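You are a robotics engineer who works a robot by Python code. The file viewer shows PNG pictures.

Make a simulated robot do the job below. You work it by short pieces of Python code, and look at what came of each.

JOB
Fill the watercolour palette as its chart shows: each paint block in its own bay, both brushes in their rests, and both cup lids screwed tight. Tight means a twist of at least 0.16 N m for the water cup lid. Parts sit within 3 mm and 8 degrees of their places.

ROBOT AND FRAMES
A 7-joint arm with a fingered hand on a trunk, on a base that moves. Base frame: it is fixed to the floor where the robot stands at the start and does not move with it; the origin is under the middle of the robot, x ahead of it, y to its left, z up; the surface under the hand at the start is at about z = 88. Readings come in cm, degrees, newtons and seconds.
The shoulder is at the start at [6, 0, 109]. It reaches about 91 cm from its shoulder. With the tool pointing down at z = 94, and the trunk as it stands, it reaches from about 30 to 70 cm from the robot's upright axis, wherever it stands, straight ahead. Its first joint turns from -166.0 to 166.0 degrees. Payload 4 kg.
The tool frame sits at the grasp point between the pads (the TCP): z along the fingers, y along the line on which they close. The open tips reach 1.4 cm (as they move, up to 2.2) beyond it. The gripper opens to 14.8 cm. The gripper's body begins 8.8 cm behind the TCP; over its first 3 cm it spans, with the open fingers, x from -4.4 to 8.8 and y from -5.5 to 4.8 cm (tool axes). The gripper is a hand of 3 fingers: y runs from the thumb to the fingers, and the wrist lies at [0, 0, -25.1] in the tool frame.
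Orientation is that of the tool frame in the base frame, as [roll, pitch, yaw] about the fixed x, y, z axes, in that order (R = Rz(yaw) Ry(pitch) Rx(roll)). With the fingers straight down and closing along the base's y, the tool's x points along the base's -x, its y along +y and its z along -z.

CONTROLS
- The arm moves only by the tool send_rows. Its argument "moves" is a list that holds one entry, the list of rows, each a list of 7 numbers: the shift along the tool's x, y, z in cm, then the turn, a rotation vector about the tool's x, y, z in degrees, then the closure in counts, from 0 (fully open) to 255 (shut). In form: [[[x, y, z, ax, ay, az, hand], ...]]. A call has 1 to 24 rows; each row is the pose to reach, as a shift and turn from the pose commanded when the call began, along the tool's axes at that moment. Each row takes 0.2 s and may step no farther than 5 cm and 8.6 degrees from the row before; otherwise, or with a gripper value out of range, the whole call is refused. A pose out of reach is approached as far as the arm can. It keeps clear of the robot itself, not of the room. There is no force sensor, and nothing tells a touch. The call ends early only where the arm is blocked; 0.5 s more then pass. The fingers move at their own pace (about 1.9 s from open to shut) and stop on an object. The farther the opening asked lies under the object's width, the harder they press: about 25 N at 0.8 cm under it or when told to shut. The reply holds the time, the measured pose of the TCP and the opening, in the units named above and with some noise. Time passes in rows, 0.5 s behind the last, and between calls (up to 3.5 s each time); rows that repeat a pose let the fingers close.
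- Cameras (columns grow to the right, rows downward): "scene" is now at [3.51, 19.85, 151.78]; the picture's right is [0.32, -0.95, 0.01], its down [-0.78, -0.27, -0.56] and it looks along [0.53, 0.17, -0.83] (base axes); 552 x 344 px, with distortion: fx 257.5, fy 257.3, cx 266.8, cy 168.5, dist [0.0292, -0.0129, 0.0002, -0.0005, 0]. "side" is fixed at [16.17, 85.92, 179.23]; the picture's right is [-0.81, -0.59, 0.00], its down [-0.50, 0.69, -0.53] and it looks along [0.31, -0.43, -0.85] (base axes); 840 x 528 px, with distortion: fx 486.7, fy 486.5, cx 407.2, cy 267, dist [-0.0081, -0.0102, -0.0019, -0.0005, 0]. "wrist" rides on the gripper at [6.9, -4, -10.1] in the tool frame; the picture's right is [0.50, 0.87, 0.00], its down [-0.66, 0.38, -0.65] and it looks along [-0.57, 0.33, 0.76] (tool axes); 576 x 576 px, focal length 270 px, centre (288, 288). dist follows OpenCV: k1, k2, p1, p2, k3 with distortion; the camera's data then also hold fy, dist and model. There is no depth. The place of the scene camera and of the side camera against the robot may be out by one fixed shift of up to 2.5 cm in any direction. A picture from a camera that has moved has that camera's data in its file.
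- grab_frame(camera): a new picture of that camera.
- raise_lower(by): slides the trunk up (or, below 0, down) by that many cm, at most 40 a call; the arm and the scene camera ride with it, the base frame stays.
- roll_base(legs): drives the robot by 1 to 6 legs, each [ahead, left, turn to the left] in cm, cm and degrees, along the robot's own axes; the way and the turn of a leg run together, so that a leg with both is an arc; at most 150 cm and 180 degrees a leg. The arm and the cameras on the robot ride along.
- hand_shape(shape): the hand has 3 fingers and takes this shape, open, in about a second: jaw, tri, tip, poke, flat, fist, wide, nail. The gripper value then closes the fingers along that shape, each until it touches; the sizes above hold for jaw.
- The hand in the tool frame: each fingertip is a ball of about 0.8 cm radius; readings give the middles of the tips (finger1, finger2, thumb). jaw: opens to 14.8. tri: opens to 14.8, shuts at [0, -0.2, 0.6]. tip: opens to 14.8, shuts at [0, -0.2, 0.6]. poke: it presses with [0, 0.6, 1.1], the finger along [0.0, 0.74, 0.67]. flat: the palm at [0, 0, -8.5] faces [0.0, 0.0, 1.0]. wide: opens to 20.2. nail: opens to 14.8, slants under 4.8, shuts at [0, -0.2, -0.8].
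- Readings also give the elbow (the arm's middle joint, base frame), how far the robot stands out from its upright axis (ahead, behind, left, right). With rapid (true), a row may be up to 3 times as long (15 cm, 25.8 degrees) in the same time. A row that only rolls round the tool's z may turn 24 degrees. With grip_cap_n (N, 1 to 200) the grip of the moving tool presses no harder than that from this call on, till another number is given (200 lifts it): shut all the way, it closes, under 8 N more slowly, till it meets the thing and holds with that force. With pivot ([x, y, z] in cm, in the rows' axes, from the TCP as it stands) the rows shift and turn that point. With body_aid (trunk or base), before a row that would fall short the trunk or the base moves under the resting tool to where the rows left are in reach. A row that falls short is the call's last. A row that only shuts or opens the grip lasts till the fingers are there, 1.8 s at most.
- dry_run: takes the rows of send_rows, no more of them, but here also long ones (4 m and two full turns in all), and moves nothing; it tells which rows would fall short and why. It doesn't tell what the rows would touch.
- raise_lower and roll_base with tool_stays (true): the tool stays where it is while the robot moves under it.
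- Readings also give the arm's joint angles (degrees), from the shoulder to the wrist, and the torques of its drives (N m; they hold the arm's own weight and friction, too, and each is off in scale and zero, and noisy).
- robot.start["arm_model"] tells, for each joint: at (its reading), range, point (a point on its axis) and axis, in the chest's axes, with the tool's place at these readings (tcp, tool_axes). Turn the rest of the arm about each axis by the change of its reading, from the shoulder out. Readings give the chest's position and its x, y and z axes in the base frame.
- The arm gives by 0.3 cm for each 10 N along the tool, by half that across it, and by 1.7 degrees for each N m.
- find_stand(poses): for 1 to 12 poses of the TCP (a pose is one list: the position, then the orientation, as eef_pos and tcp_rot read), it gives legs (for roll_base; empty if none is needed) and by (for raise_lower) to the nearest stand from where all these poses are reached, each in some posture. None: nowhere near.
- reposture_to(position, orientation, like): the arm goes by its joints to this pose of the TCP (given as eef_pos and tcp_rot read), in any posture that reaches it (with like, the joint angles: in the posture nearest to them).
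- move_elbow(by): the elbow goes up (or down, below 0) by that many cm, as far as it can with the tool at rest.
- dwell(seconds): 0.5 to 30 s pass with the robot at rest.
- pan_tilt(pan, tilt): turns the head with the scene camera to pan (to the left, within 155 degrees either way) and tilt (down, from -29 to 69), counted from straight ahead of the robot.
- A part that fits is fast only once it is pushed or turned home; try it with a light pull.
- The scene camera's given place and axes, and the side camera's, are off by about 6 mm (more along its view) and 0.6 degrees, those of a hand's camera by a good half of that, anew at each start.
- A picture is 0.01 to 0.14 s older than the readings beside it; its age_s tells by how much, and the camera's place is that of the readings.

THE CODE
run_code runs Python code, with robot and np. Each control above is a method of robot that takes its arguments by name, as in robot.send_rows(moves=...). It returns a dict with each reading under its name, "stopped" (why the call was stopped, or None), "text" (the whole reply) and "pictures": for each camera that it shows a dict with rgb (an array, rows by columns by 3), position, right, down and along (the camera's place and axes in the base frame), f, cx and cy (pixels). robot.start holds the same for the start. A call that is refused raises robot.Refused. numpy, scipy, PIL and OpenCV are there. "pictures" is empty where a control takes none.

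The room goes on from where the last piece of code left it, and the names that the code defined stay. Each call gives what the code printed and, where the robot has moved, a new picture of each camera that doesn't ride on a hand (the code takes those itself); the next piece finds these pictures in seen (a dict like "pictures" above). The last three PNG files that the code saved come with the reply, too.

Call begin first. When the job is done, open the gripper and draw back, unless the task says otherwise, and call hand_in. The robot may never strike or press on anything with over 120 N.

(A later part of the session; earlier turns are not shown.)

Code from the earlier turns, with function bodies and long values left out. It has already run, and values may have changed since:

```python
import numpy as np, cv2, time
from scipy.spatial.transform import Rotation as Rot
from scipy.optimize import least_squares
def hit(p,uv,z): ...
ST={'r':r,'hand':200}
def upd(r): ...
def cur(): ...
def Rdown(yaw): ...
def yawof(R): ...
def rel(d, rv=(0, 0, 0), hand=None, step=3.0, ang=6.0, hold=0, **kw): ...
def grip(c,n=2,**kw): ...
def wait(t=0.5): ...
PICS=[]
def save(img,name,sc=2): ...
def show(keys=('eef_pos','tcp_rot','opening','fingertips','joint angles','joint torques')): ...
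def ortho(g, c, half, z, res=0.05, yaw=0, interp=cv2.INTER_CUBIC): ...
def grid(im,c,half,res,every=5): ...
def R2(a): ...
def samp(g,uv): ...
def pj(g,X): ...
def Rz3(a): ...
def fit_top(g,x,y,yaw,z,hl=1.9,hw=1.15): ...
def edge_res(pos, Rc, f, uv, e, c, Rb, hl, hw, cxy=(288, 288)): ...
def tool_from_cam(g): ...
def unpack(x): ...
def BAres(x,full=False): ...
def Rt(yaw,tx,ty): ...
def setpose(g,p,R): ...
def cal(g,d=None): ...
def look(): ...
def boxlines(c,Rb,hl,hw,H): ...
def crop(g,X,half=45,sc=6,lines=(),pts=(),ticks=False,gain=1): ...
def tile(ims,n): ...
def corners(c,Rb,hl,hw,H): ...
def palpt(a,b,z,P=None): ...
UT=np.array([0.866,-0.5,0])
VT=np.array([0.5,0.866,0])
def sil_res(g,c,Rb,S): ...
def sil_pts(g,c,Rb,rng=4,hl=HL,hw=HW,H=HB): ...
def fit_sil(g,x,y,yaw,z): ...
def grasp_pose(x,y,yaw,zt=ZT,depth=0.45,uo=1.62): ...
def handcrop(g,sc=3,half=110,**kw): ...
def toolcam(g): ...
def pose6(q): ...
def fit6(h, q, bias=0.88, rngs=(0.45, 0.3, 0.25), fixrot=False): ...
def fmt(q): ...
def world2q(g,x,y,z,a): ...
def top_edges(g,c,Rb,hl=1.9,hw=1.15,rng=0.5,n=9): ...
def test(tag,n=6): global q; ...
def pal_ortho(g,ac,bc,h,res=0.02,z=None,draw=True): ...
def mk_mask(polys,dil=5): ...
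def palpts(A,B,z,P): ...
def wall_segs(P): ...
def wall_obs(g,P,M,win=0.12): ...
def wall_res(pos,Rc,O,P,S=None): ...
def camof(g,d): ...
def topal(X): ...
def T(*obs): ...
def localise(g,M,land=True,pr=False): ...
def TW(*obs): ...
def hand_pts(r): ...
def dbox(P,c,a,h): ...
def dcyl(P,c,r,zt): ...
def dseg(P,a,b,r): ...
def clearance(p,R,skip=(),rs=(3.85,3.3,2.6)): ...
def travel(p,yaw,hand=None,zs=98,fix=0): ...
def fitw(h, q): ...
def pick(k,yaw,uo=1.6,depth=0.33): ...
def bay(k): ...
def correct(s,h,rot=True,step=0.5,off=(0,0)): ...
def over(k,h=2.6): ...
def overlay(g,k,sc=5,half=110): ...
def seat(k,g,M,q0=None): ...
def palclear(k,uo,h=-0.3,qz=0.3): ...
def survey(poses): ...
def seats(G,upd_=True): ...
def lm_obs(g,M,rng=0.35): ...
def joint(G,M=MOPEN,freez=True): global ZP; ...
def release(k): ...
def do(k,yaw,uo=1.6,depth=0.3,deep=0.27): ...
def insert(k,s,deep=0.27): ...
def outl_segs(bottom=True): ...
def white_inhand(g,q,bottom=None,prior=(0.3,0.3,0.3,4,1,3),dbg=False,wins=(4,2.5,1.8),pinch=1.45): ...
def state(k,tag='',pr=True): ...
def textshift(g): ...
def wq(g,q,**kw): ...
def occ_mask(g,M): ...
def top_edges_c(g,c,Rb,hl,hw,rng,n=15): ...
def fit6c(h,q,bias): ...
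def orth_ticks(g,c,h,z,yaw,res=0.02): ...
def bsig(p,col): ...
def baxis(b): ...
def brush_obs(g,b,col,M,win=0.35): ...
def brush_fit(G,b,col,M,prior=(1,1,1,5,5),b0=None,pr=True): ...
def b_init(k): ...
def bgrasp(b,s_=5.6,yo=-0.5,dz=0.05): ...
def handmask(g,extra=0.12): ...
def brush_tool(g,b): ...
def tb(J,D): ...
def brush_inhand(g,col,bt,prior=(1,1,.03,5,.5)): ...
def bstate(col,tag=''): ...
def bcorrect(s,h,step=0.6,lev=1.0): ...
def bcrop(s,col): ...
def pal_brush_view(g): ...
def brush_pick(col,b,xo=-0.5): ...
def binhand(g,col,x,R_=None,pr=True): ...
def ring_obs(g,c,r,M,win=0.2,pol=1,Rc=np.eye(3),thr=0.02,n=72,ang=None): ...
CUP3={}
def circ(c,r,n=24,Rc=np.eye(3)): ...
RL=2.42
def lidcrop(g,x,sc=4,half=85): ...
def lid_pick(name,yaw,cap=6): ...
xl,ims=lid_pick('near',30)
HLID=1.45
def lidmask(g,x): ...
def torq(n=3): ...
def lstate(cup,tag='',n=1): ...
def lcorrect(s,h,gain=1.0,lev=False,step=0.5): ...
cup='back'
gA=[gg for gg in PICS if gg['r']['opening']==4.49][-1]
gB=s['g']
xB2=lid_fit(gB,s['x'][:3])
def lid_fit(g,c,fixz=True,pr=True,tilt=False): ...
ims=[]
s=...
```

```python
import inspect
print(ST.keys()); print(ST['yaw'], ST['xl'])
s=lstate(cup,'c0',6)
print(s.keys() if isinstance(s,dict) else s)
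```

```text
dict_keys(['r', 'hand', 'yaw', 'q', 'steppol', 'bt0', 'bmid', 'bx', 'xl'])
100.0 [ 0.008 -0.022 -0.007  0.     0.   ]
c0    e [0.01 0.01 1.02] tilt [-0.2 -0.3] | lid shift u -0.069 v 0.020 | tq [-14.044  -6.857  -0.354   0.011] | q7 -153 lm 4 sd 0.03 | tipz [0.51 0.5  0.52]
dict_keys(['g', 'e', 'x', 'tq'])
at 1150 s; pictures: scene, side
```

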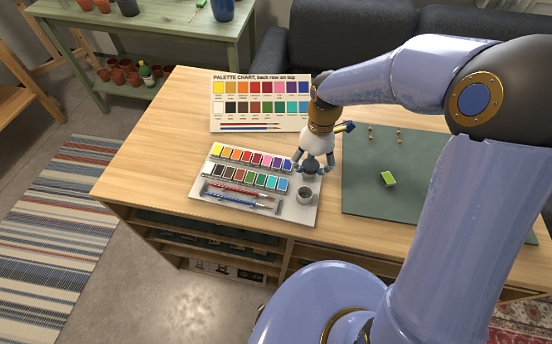

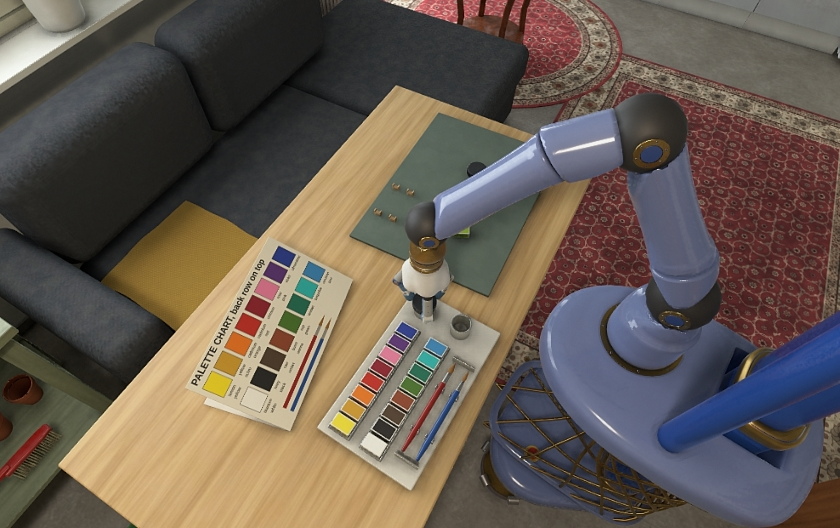

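```python
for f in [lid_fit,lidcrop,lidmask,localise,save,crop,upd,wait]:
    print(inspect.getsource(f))
save(s['g']['rgb'],'w0',2)
```

```text
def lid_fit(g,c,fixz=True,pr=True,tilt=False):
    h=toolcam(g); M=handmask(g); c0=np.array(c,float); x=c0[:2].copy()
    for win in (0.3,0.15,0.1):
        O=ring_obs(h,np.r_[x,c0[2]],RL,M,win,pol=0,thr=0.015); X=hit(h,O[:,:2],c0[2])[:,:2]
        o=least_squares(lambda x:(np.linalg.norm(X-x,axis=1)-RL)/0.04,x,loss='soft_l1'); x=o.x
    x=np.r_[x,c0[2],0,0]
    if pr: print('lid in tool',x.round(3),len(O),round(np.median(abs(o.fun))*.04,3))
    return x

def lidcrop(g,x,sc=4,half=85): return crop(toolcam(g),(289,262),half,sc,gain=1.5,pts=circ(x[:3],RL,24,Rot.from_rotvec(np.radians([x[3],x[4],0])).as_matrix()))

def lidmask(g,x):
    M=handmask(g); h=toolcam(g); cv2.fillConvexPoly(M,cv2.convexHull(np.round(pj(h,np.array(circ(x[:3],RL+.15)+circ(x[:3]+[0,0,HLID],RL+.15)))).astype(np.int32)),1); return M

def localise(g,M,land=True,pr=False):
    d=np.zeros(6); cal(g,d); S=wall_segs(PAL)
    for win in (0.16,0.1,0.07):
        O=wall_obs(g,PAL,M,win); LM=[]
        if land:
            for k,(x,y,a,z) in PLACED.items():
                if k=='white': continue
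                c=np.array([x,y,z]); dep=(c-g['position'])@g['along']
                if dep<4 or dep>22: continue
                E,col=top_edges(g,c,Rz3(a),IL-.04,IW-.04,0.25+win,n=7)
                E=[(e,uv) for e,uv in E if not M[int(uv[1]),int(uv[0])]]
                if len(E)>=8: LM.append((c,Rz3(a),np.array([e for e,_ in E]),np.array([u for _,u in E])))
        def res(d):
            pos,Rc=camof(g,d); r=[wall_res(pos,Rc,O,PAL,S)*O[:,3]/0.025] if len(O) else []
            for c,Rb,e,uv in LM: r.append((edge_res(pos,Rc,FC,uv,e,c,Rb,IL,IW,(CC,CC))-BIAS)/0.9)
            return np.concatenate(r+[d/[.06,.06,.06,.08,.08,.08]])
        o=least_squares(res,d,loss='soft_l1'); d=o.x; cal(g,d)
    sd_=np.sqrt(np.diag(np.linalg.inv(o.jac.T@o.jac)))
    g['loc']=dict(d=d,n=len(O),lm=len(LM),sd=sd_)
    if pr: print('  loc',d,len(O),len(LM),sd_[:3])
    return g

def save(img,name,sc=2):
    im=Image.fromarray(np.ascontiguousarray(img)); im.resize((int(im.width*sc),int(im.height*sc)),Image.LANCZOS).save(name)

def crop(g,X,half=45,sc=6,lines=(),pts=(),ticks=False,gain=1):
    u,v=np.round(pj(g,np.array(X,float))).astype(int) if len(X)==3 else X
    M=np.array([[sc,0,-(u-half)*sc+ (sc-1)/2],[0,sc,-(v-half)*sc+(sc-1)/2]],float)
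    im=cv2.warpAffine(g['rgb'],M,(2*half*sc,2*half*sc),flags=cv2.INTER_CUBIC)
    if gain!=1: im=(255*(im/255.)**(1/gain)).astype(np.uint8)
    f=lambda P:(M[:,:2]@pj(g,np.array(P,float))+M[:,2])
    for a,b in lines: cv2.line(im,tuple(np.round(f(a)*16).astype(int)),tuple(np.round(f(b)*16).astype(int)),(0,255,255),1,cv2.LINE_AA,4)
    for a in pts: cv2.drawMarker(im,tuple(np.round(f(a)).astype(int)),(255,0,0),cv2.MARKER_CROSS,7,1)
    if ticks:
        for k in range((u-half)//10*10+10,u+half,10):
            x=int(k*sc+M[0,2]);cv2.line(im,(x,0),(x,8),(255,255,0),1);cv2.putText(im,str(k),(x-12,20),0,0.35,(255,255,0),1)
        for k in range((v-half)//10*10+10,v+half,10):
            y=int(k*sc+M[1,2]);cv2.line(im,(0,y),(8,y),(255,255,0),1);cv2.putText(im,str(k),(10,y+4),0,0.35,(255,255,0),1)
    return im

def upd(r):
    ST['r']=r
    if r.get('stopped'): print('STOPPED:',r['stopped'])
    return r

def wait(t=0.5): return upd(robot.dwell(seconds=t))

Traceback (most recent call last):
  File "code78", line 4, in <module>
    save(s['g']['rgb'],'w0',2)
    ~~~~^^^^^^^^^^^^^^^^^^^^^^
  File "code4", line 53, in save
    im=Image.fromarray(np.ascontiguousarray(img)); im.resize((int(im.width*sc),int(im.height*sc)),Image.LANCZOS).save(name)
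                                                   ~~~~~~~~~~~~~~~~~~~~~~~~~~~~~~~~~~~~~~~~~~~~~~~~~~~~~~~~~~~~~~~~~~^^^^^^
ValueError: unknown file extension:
at 1150 s; pictures: none, as the robot has not moved
```

```python
ims=[lidcrop(s['g'],s['x'])]
TURN={'back':0,'front':0}
def lturn(a,dz=0.0,n=2,ang=6,**kw):
    r=rel([0,0,dz],[0,0,a],ang=ang,**kw); ST['yaw']-=a; TURN[cup]+=a
    s=lstate(cup,'%d'%TURN[cup],n); return s
for i in range(3):
    s=lturn(30); ims.append(lidcrop(s['g'],s['x']))
    if abs(s['tq'][6])>0.15: break
save(np.vstack([np.hstack(ims[:2]),np.hstack(ims[2:4])]),'w0.png',1)
save(s['g']['rgb'],'w1.png',2)
```

```text
30    e [ 0.01 -0.02  0.99] tilt [ 0.4 -0. ] | lid shift u -0.090 v 0.043 | tq [-14.13   -6.693  -0.343   0.047] | q7 -126 lm 3 sd 0.03 | tipz [0.5  0.59 0.66]
60    e [ 0.02 -0.02  0.96] tilt [ 0.2 -0.3] | lid shift u -0.073 v 0.118 | tq [-14.247  -6.547  -0.227   0.05 ] | q7 -100 lm 3 sd 0.04 | tipz [0.52 0.58 0.66]
90    e [ 0.   -0.01  0.94] tilt [ 0.3 -0. ] | lid shift u -0.004 v 0.062 | tq [-14.343  -6.783  -0.32    0.05 ] | q7 -73 lm 7 sd 0.02 | tipz [0.52 0.57 0.66]
at 1159 s; pictures: scene, side, w0.png, w1.png
```

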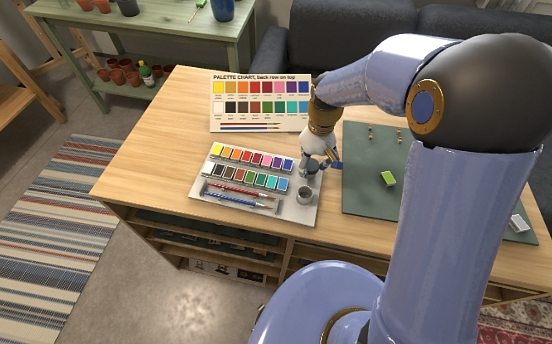

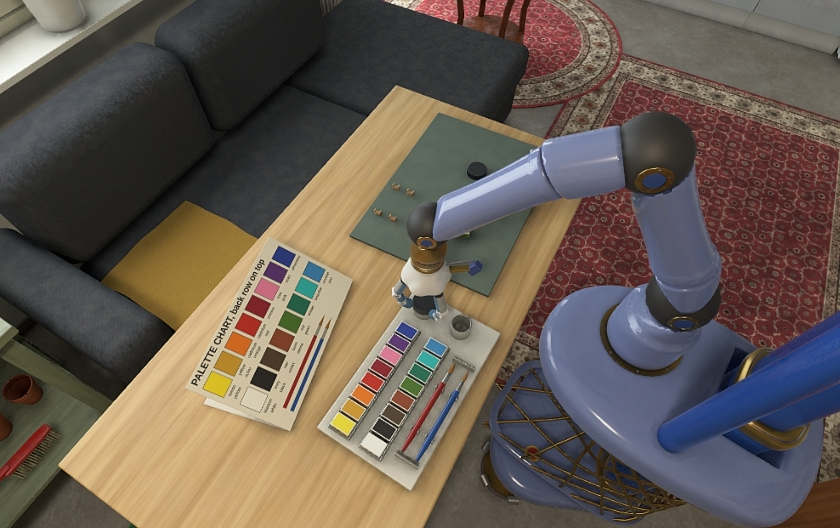

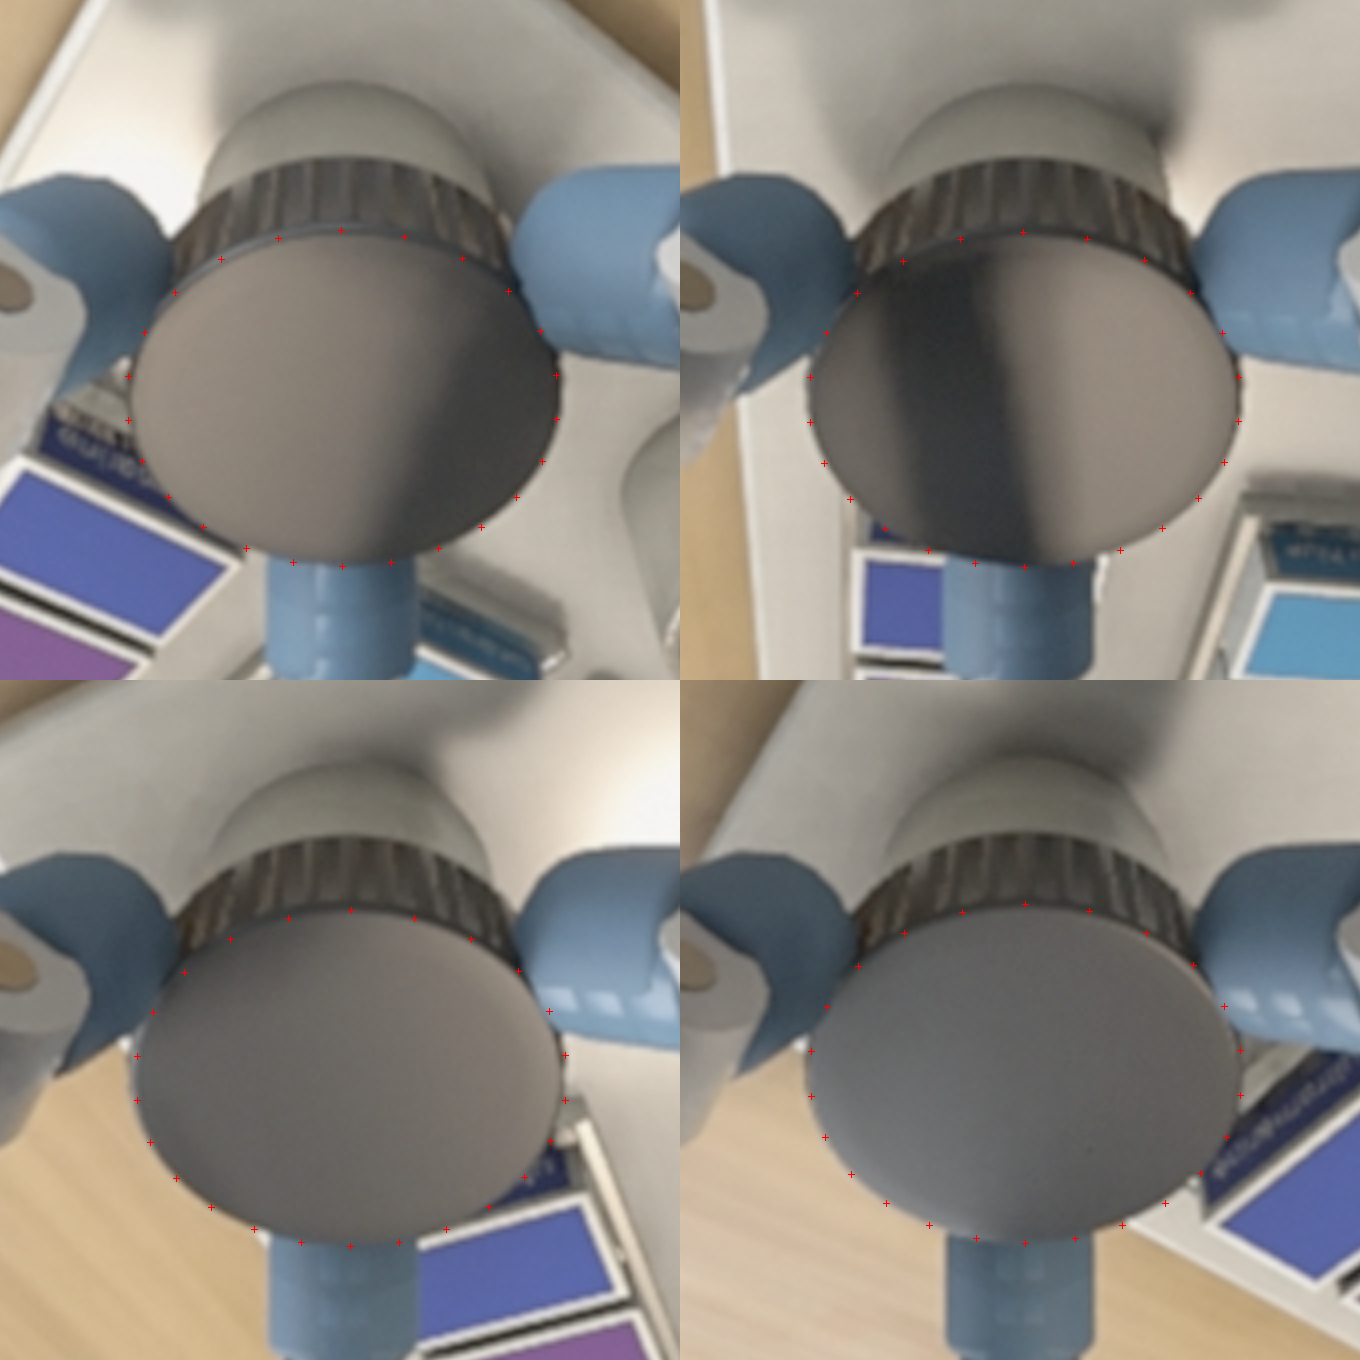

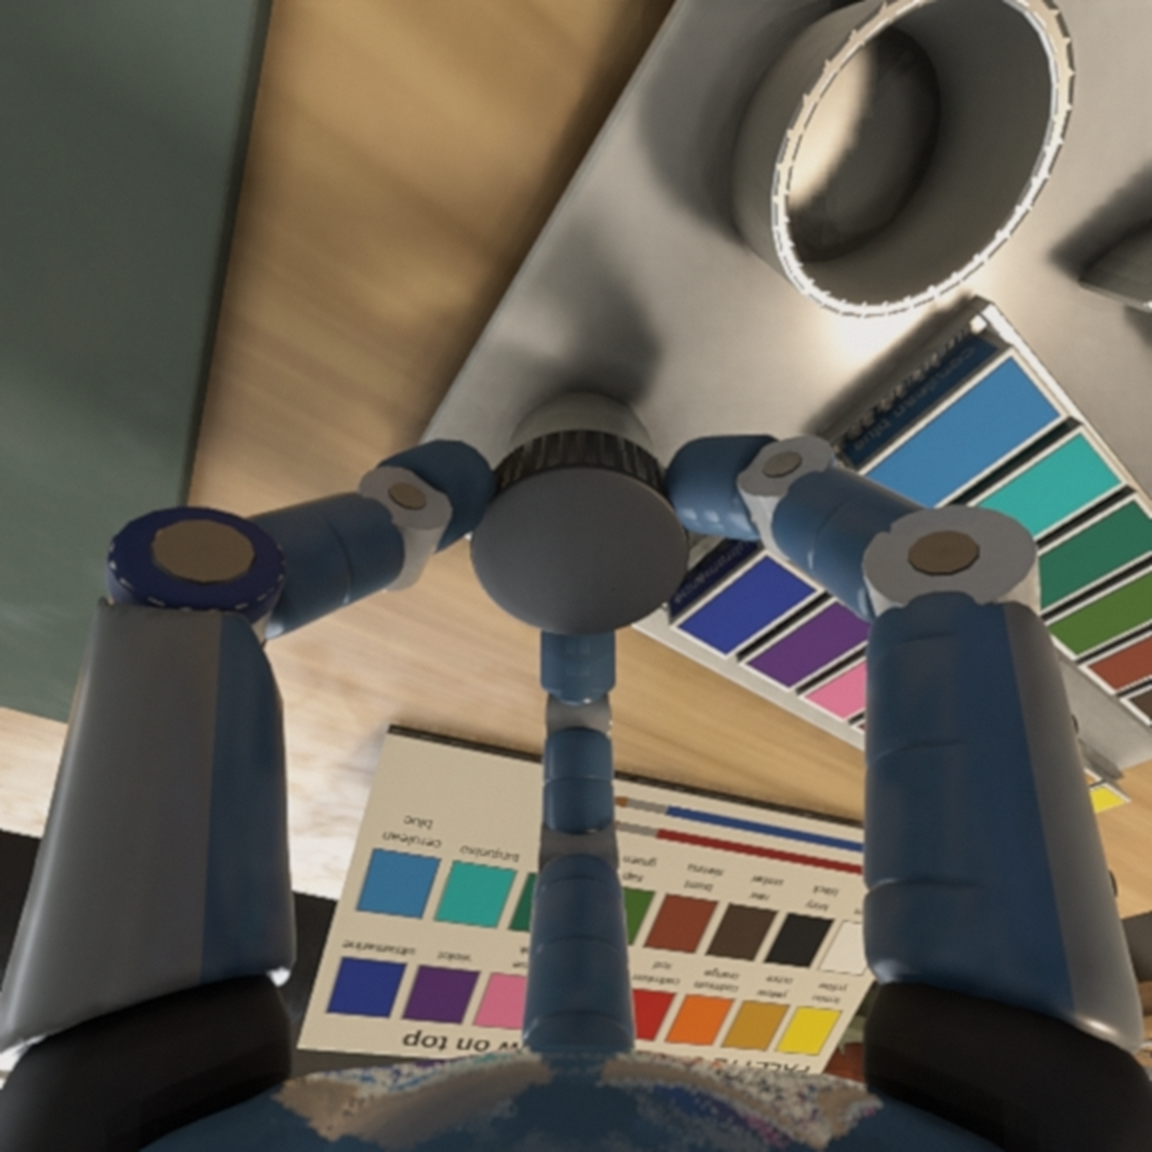

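```python
ims=[]
for i in range(5):
    s=lturn(30,dz=0.025); ims.append(lidcrop(s['g'],s['x'],sc=3))
    if abs(s['tq'][6])>0.10 or ST['r']['stopped']: break
while len(ims)<6: ims.append(np.zeros_like(ims[0]))
save(np.vstack([np.hstack(ims[:3]),np.hstack(ims[3:6])]),'w0.png',1)
print(ST['r']['joint angles'])
```

```text
120   e [ 0.02 -0.07  0.96] tilt [ 0.4 -0.3] | lid shift u 0.055 v 0.046 | tq [-14.307  -6.737  -0.31    0.033] | q7 -46 lm 3 sd 0.02 | tipz [0.52 0.57 0.66]
150   e [ 0.02 -0.06  0.91] tilt [ 0.2 -0.1] | lid shift u 0.088 v 0.035 | tq [-14.503  -6.82   -0.303   0.043] | q7 -19 lm 5 sd 0.01 | tipz [0.52 0.56 0.66]
180   e [-0.   -0.07  0.94] tilt [ 0.2 -0.3] | lid shift u 0.121 v -0.006 | tq [-15.14   -7.093  -0.263   0.06 ] | q7 8 lm 3 sd 0.01 | tipz [0.52 0.61 0.64]
210   e [-0.01 -0.06  0.92] tilt [ 0.2 -0.6] | lid shift u 0.096 v -0.029 | tq [-15.143  -7.087  -0.32    0.043] | q7 34 lm 3 sd 0.01 | tipz [0.52 0.61 0.64]
240   e [ 0.02 -0.09  0.86] tilt [ 0.  -0.5] | lid shift u 0.064 v -0.068 | tq [-14.263  -6.517  -0.327   0.053] | q7 61 lm 4 sd 0.01 | tipz [0.54 0.64 0.64]
[-48.9, 27.2, -28.2, 109.0, 17.4, 48.3, 60.7]
at 1174 s; pictures: scene, side, w0.png
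```

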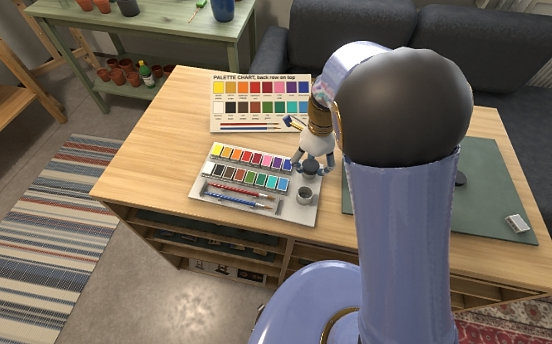

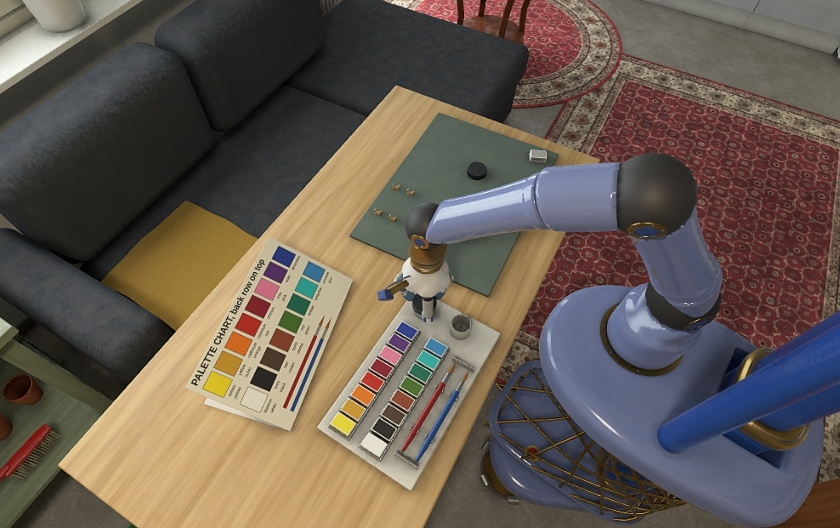

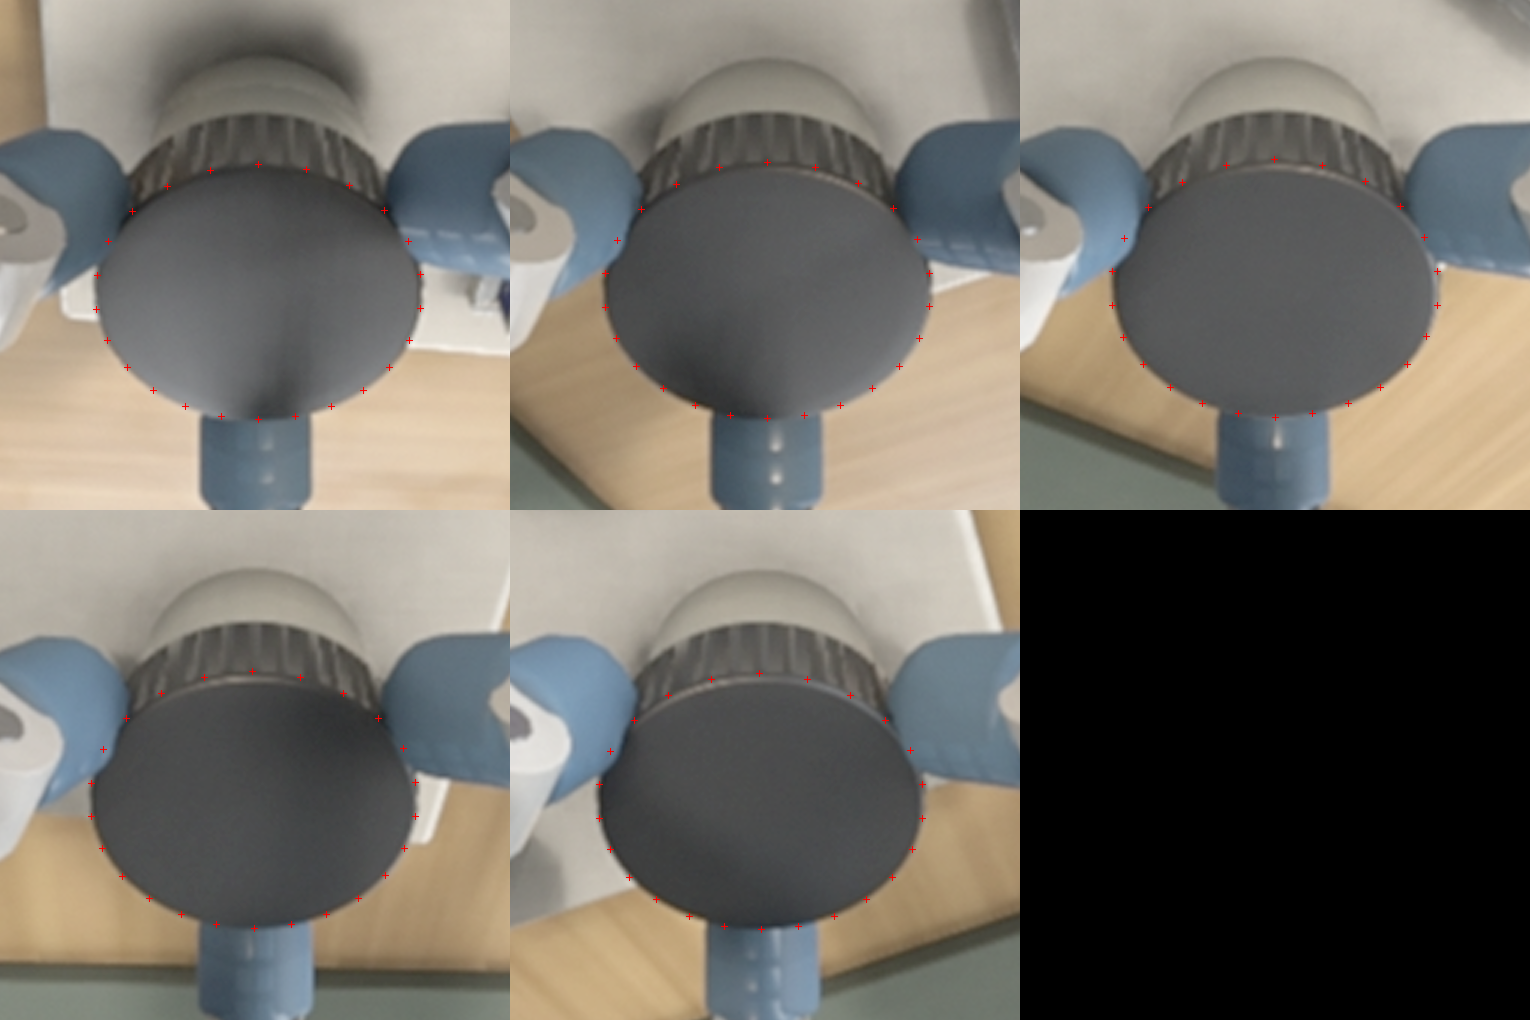

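```python
ims=[]
for i in range(6):
    s=lturn(18,dz=0.025); ims.append(lidcrop(s['g'],s['x'],sc=3))
    if abs(s['tq'][6])>0.10 or ST['r']['stopped'] or ST['r']['joint angles'][6]>148: break
while len(ims)<6: ims.append(np.zeros_like(ims[0]))
save(np.vstack([np.hstack(ims[:3]),np.hstack(ims[3:6])]),'w0.png',1)
print(ST['r']['joint angles'])
```

```text
258   e [-0.03 -0.02  0.87] tilt [ 0.3 -0.5] | lid shift u 0.019 v -0.002 | tq [-14.313  -6.683  -0.36    0.05 ] | q7 77 lm 5 sd 0.01 | tipz [0.66 0.64 0.53]
276   e [-0.02 -0.04  0.86] tilt [ 0.2 -0.3] | lid shift u 0.014 v -0.041 | tq [-13.877  -6.323  -0.373   0.04 ] | q7 92 lm 4 sd 0.02 | tipz [0.61 0.64 0.66]
294   e [-0.03 -0.04  0.83] tilt [ 0.2 -0.3] | lid shift u -0.002 v -0.024 | tq [-13.633  -6.227  -0.413   0.043] | q7 107 lm 5 sd 0.02 | tipz [0.66 0.59 0.66]
312   e [-0.    0.    0.82] tilt [ 0.2 -0.4] | lid shift u -0.016 v 0.014 | tq [-13.873  -6.77   -0.66    0.043] | q7 123 lm 4 sd 0.03 | tipz [0.51 0.59 0.61]
330   e [-0.01 -0.01  0.79] tilt [ 0.2 -0.3] | lid shift u -0.023 v 0.005 | tq [-13.41   -6.133  -0.54    0.057] | q7 138 lm 5 sd 0.03 | tipz [0.51 0.59 0.61]
348   e [ 0.03 -0.04  0.79] tilt [ 0.3 -0.3] | lid shift u -0.016 v 0.003 | tq [-13.45   -6.147  -0.527   0.047] | q7 154 lm 4 sd 0.03 | tipz [0.51 0.59 0.61]
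[-67.2, 35.3, -53.2, 109.2, 35.7, 53.5, 153.8]
at 1190 s; pictures: scene, side, w0.png
```

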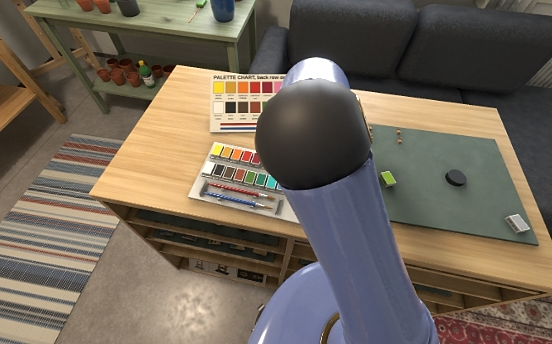

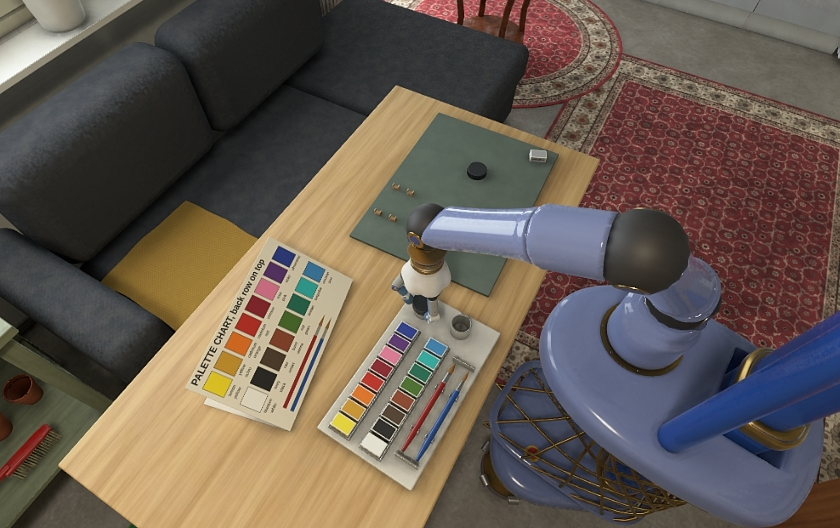

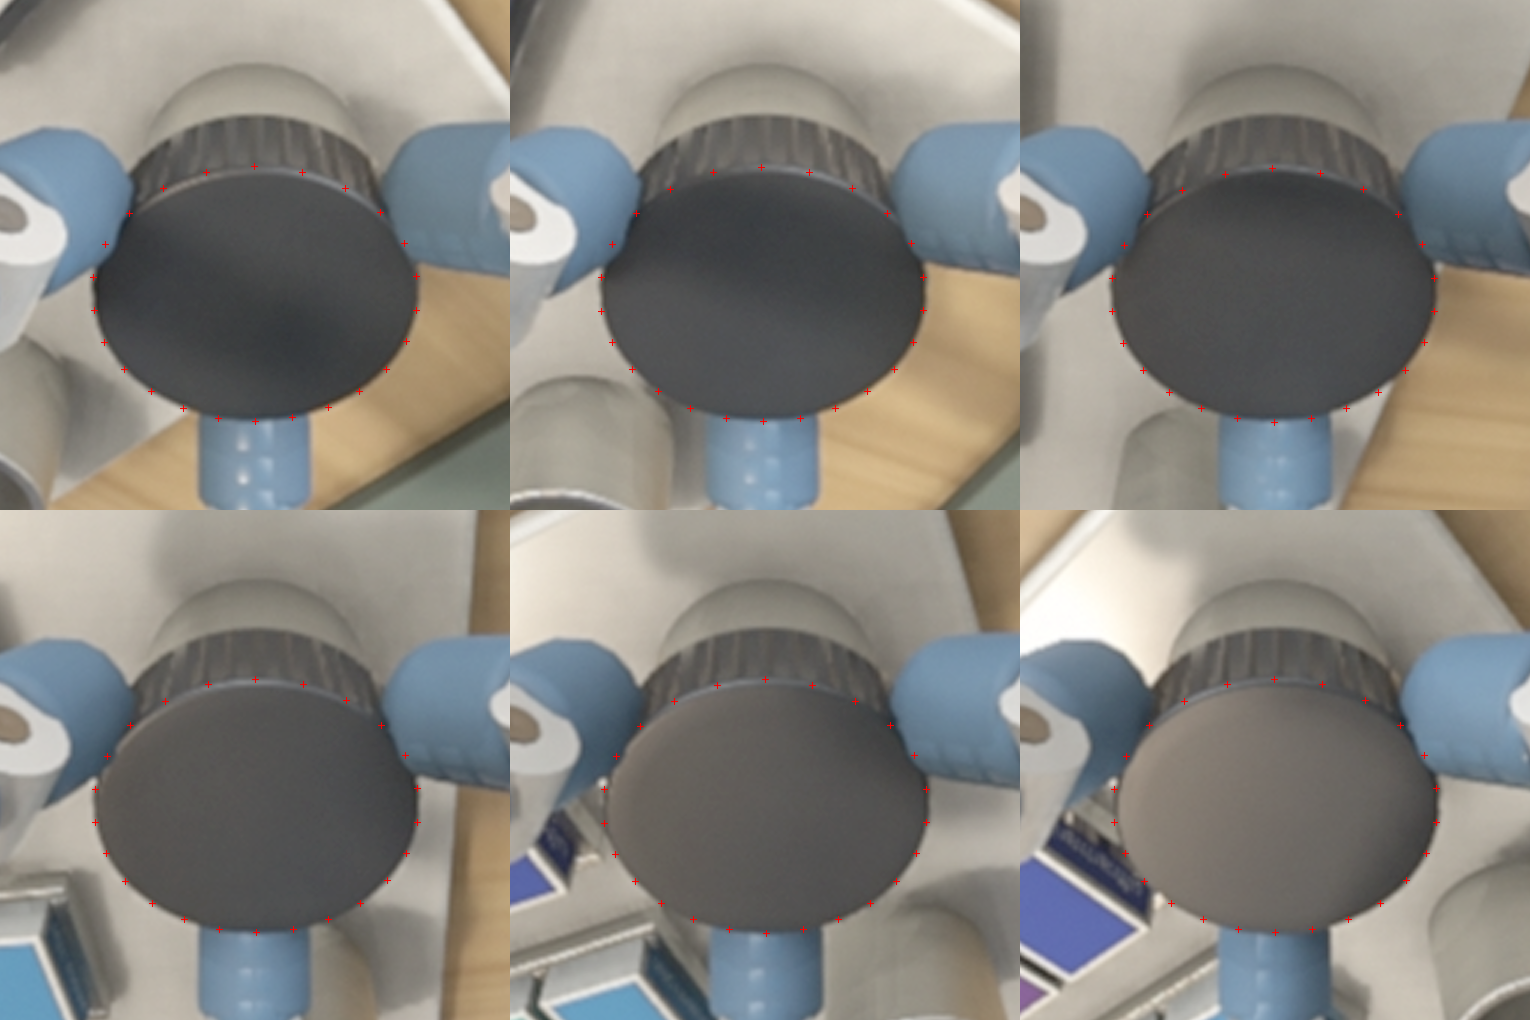

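```python
grip(150,n=3); wait(0.5)
tq=torq(4); print('free',tq.round(3))
g=look(); x=lid_fit(g,ST['xl'][:3]); ims=[lidcrop(g,x)]
FREE=[]
for i in range(3):
    r=rel([0,0,0],[0,0,-110],ang=10); ST['yaw']+=110; assert not r['stopped']
    s=lstate(cup,'open',2); ims.append(lidcrop(s['g'],s['x'])); print(cur()[0].round(2), s['x'].round(3))
save(np.vstack([np.hstack(ims[:2]),np.hstack(ims[2:4])]),'w0.png',1)
print(ST['r']['joint angles'],ST['yaw'])
```

```text
free [ -0.295 -12.79   -4.705  -5.348  -0.01   -0.082   0.02 ]
lid in tool [-0.075 -0.001 -0.007  0.     0.   ] 63 0.02
open  e [-0.   -0.13  0.82] tilt [ 0.3 -0.3] | lid shift u 0.151 v -0.057 | tq [-13.223  -5.753  -0.05    0.037] | q7 59 lm 4 sd 0.01 | tipz [0.57 0.59 0.62]
[40.65 44.81 93.53] [ 0.11  -0.146 -0.007  0.     0.   ]
open  e [ 0.12 -0.04  0.77] tilt [ 0.3 -0.4] | lid shift u 0.183 v 0.028 | tq [-13.673  -5.823  -0.02    0.033] | q7 -39 lm 4 sd 0.02 | tipz [0.57 0.59 0.62]
[40.77 44.95 93.5 ] [ 0.18  -0.089 -0.007  0.     0.   ]
open  e [ 0.09 -0.1   0.82] tilt [ 0.2 -0.4] | lid shift u -0.101 v 0.075 | tq [-13.437  -5.827  -0.053   0.033] | q7 -137 lm 5 sd 0.03 | tipz [0.57 0.59 0.62]
[40.74 44.75 93.57] [-0.042  0.094 -0.007  0.     0.   ]
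[-9.7, 25.9, 20.1, 109.0, -11.2, 47.1, -137.2] 82.0
at 1208 s; pictures: scene, side, w0.png
```

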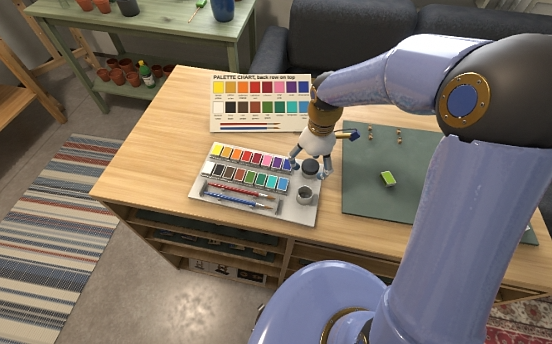

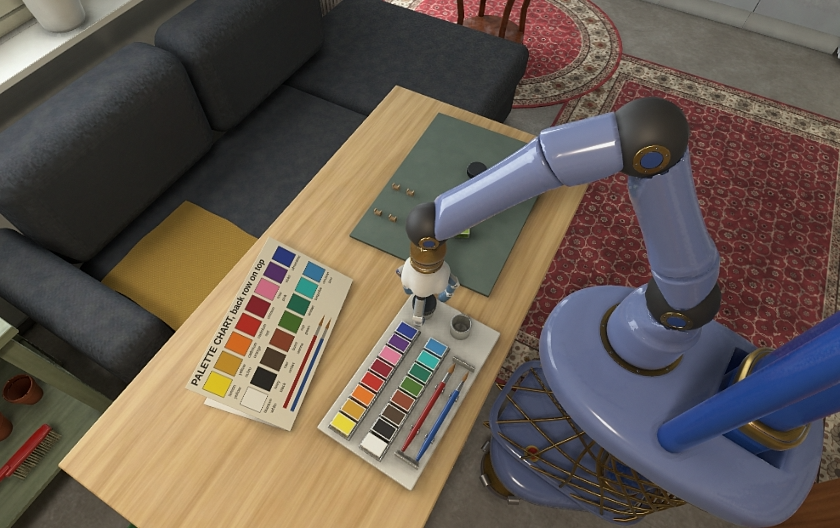

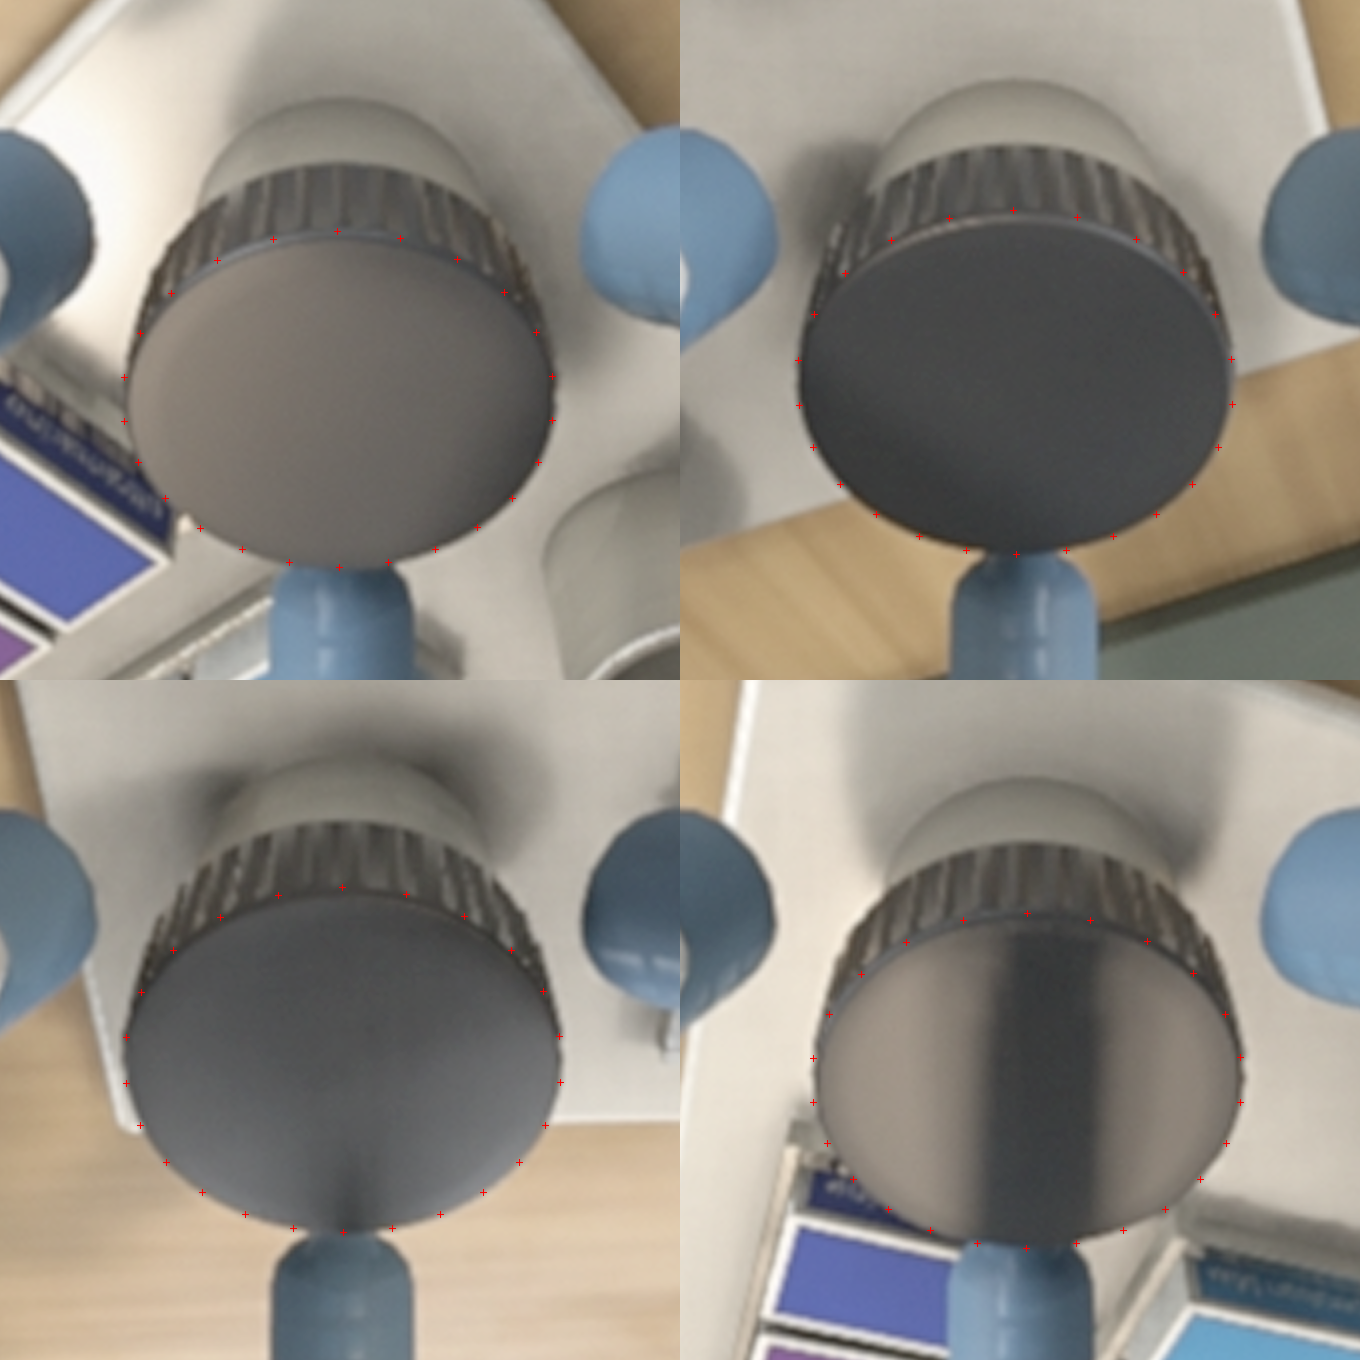

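```python
lcorrect(s,0.72); s=lstate(cup,'cent',1)
if np.linalg.norm(s['e'][:2])>0.09: lcorrect(s,0.72); s=lstate(cup,'cent',1)
grip(192,n=3,grip_cap_n=10); s=lstate(cup,'grip',3); ims=[lidcrop(s['g'],s['x'],sc=3)]
for i in range(5):
    s=lturn(20,dz=0.014); ims.append(lidcrop(s['g'],s['x'],sc=3))
    if abs(s['tq'][6])>0.10 or ST['r']['stopped'] or ST['r']['joint angles'][6]>148: break
while len(ims)<6: ims.append(np.zeros_like(ims[0]))
save(np.vstack([np.hstack(ims[:3]),np.hstack(ims[3:6])]),'w0.png',1)
```

```text
cent  e [-0.04 -0.03  0.67] tilt [ 0.2 -0.3] | lid shift u -0.125 v -0.028 | tq [-13.395  -5.8    -0.04    0.025] | q7 -137 lm 5 sd 0.03 | tipz [0.57 0.59 0.62]
grip  e [-0.06 -0.02  0.64] tilt [ 0.2 -0.3] | lid shift u -0.167 v -0.037 | tq [-14.392  -6.018   0.192   0.025] | q7 -137 lm 5 sd 0.03 | tipz [0.45 0.54 0.61]
368   e [-0.06 -0.    0.64] tilt [-0.  -0.5] | lid shift u -0.107 v 0.009 | tq [-14.867  -6.77   -0.163   0.047] | q7 -119 lm 3 sd 0.04 | tipz [0.59 0.57 0.61]
388   e [-0.08 -0.04  0.6 ] tilt [ 0.3 -0.4] | lid shift u -0.190 v 0.011 | tq [-13.63   -5.25    0.283   0.037] | q7 -101 lm 3 sd 0.04 | tipz [0.44 0.63 0.61]
408   e [-0.06 -0.03  0.61] tilt [ 0.3 -0.3] | lid shift u -0.134 v 0.035 | tq [-15.533  -7.69   -0.5     0.05 ] | q7 -83 lm 5 sd 0.03 | tipz [0.47 0.6  0.53]
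428   e [-0.1  -0.05  0.63] tilt [-0.1 -0.5] | lid shift u -0.126 v -0.002 | tq [-15.403  -7.24   -0.287   0.04 ] | q7 -65 lm 6 sd 0.02 | tipz [0.65 0.56 0.64]
448   e [-0.1  -0.04  0.65] tilt [-0.  -0.5] | lid shift u -0.068 v -0.004 | tq [-15.62   -7.63   -0.407   0.057] | q7 -47 lm 4 sd 0.02 | tipz [0.61 0.54 0.64]
at 1226 s; pictures: scene, side, w0.png
```

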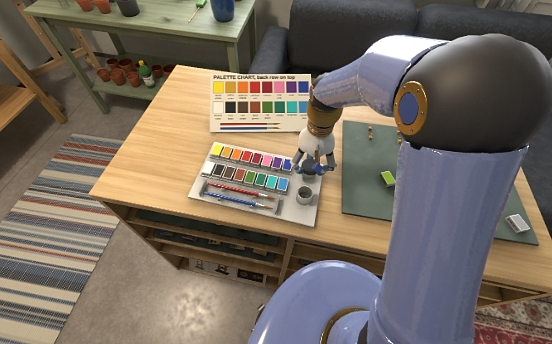

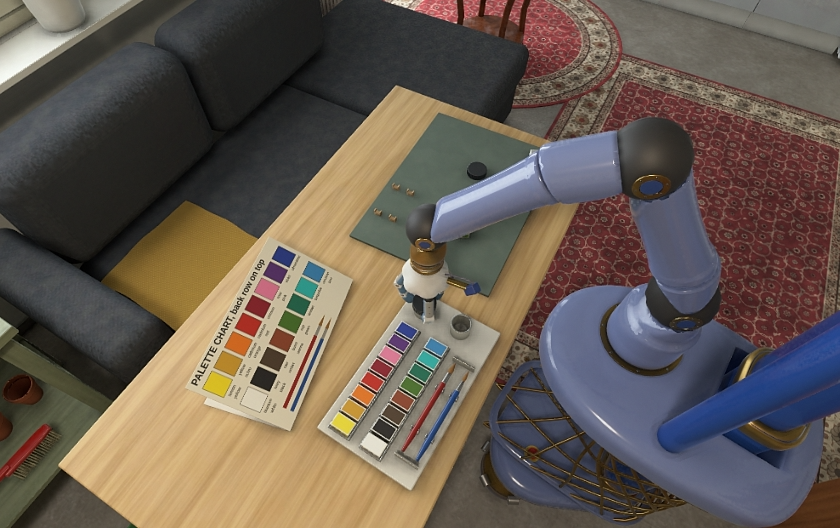

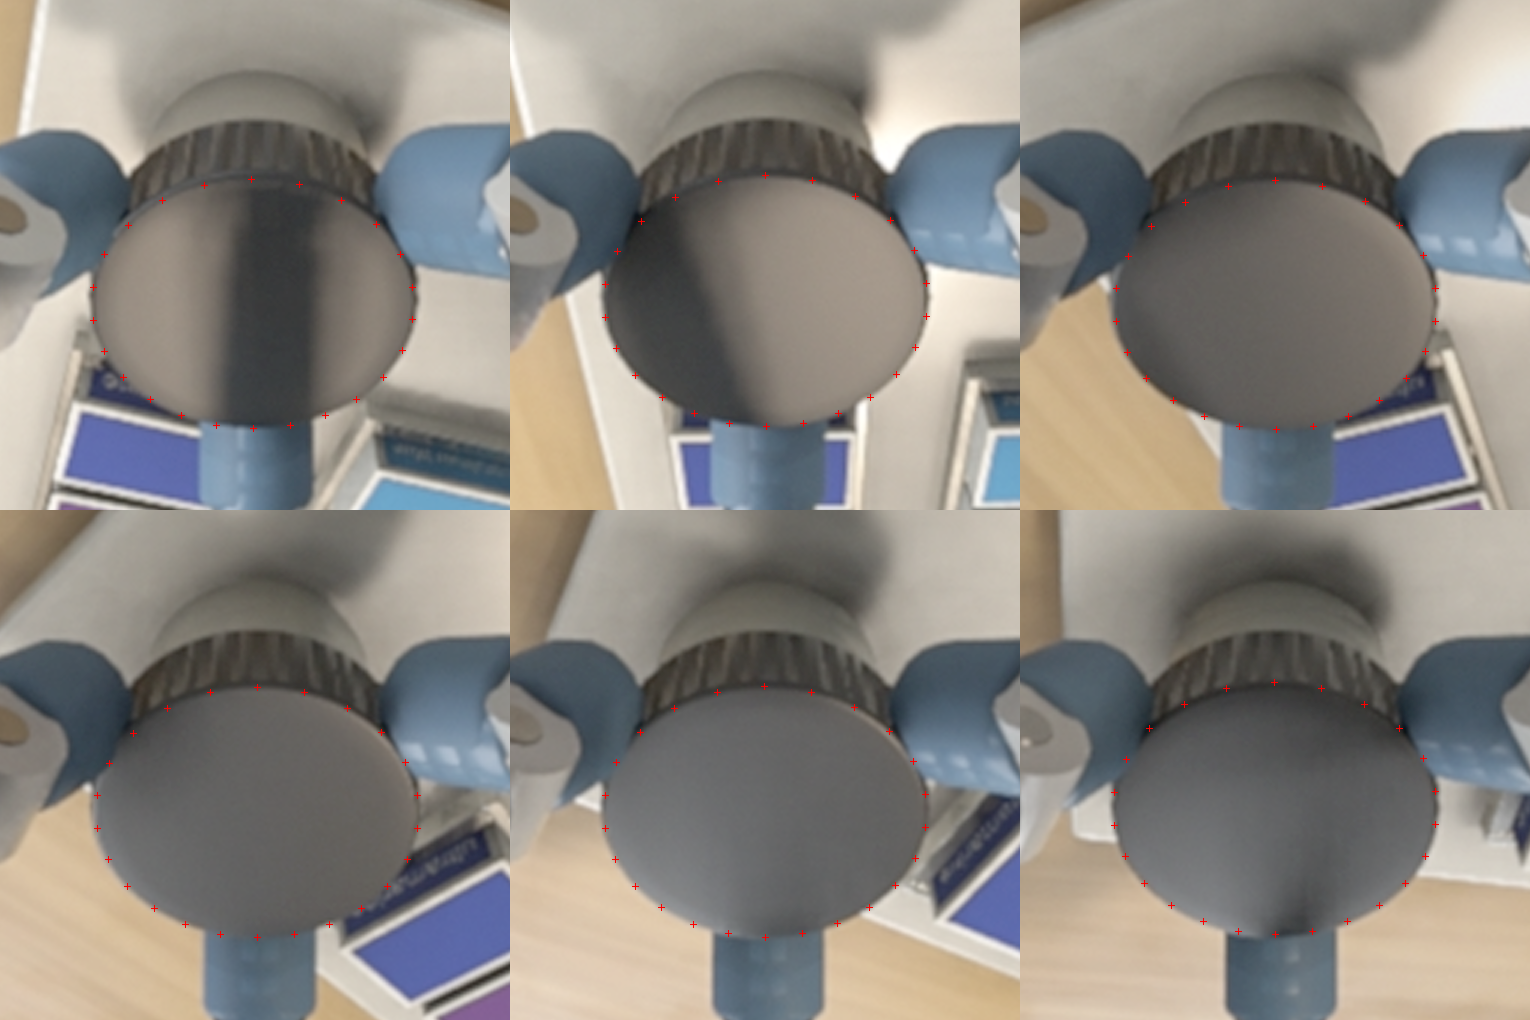

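```python
ims=[]
def dzf(s,base=-13.5): return float(np.clip(0.014+0.045*(base-s['tq'][1]),-0.03,0.12))
for i in range(6):
    s=lturn(20,dz=dzf(s)); ims.append(lidcrop(s['g'],s['x'],sc=3))
    if abs(s['tq'][6])>0.10 or ST['r']['stopped'] or ST['r']['joint angles'][6]>148: break
while len(ims)<6: ims.append(np.zeros_like(ims[0]))
save(np.vstack([np.hstack(ims[:3]),np.hstack(ims[3:6])]),'w0.png',1)
```

```text
468   e [-0.12 -0.03  0.56] tilt [ 0.2 -0.3] | lid shift u -0.151 v 0.036 | tq [-14.393  -6.54   -0.273   0.04 ] | q7 -30 lm 5 sd 0.01 | tipz [0.59 0.58 0.58]
488   e [-0.11 -0.04  0.56] tilt [ 0.4 -0.4] | lid shift u -0.104 v 0.060 | tq [-14.387  -6.597  -0.247   0.033] | q7 -12 lm 4 sd 0.01 | tipz [0.56 0.57 0.48]
508   e [-0.13  0.01  0.53] tilt [0.2 0. ] | lid shift u -0.152 v 0.037 | tq [-12.94   -5.497  -0.117   0.05 ] | q7 6 lm 3 sd 0.01 | tipz [0.56 0.57 0.57]
528   e [-0.1   0.    0.51] tilt [ 0.2 -0.2] | lid shift u -0.119 v 0.038 | tq [-13.837  -5.783   0.09    0.043] | q7 24 lm 3 sd 0.01 | tipz [0.56 0.52 0.5 ]
548   e [-0.05  0.03  0.49] tilt [ 0.1 -0. ] | lid shift u -0.135 v -0.000 | tq [-14.013  -6.16   -0.167   0.04 ] | q7 41 lm 4 sd 0.01 | tipz [0.56 0.5  0.61]
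568   e [-0.02  0.03  0.47] tilt [-0.  -0.1] | lid shift u -0.180 v 0.005 | tq [-13.563  -5.543   0.08    0.04 ] | q7 58 lm 4 sd 0.01 | tipz [0.56 0.5  0.66]
at 1243 s; pictures: scene, side, w0.png
```

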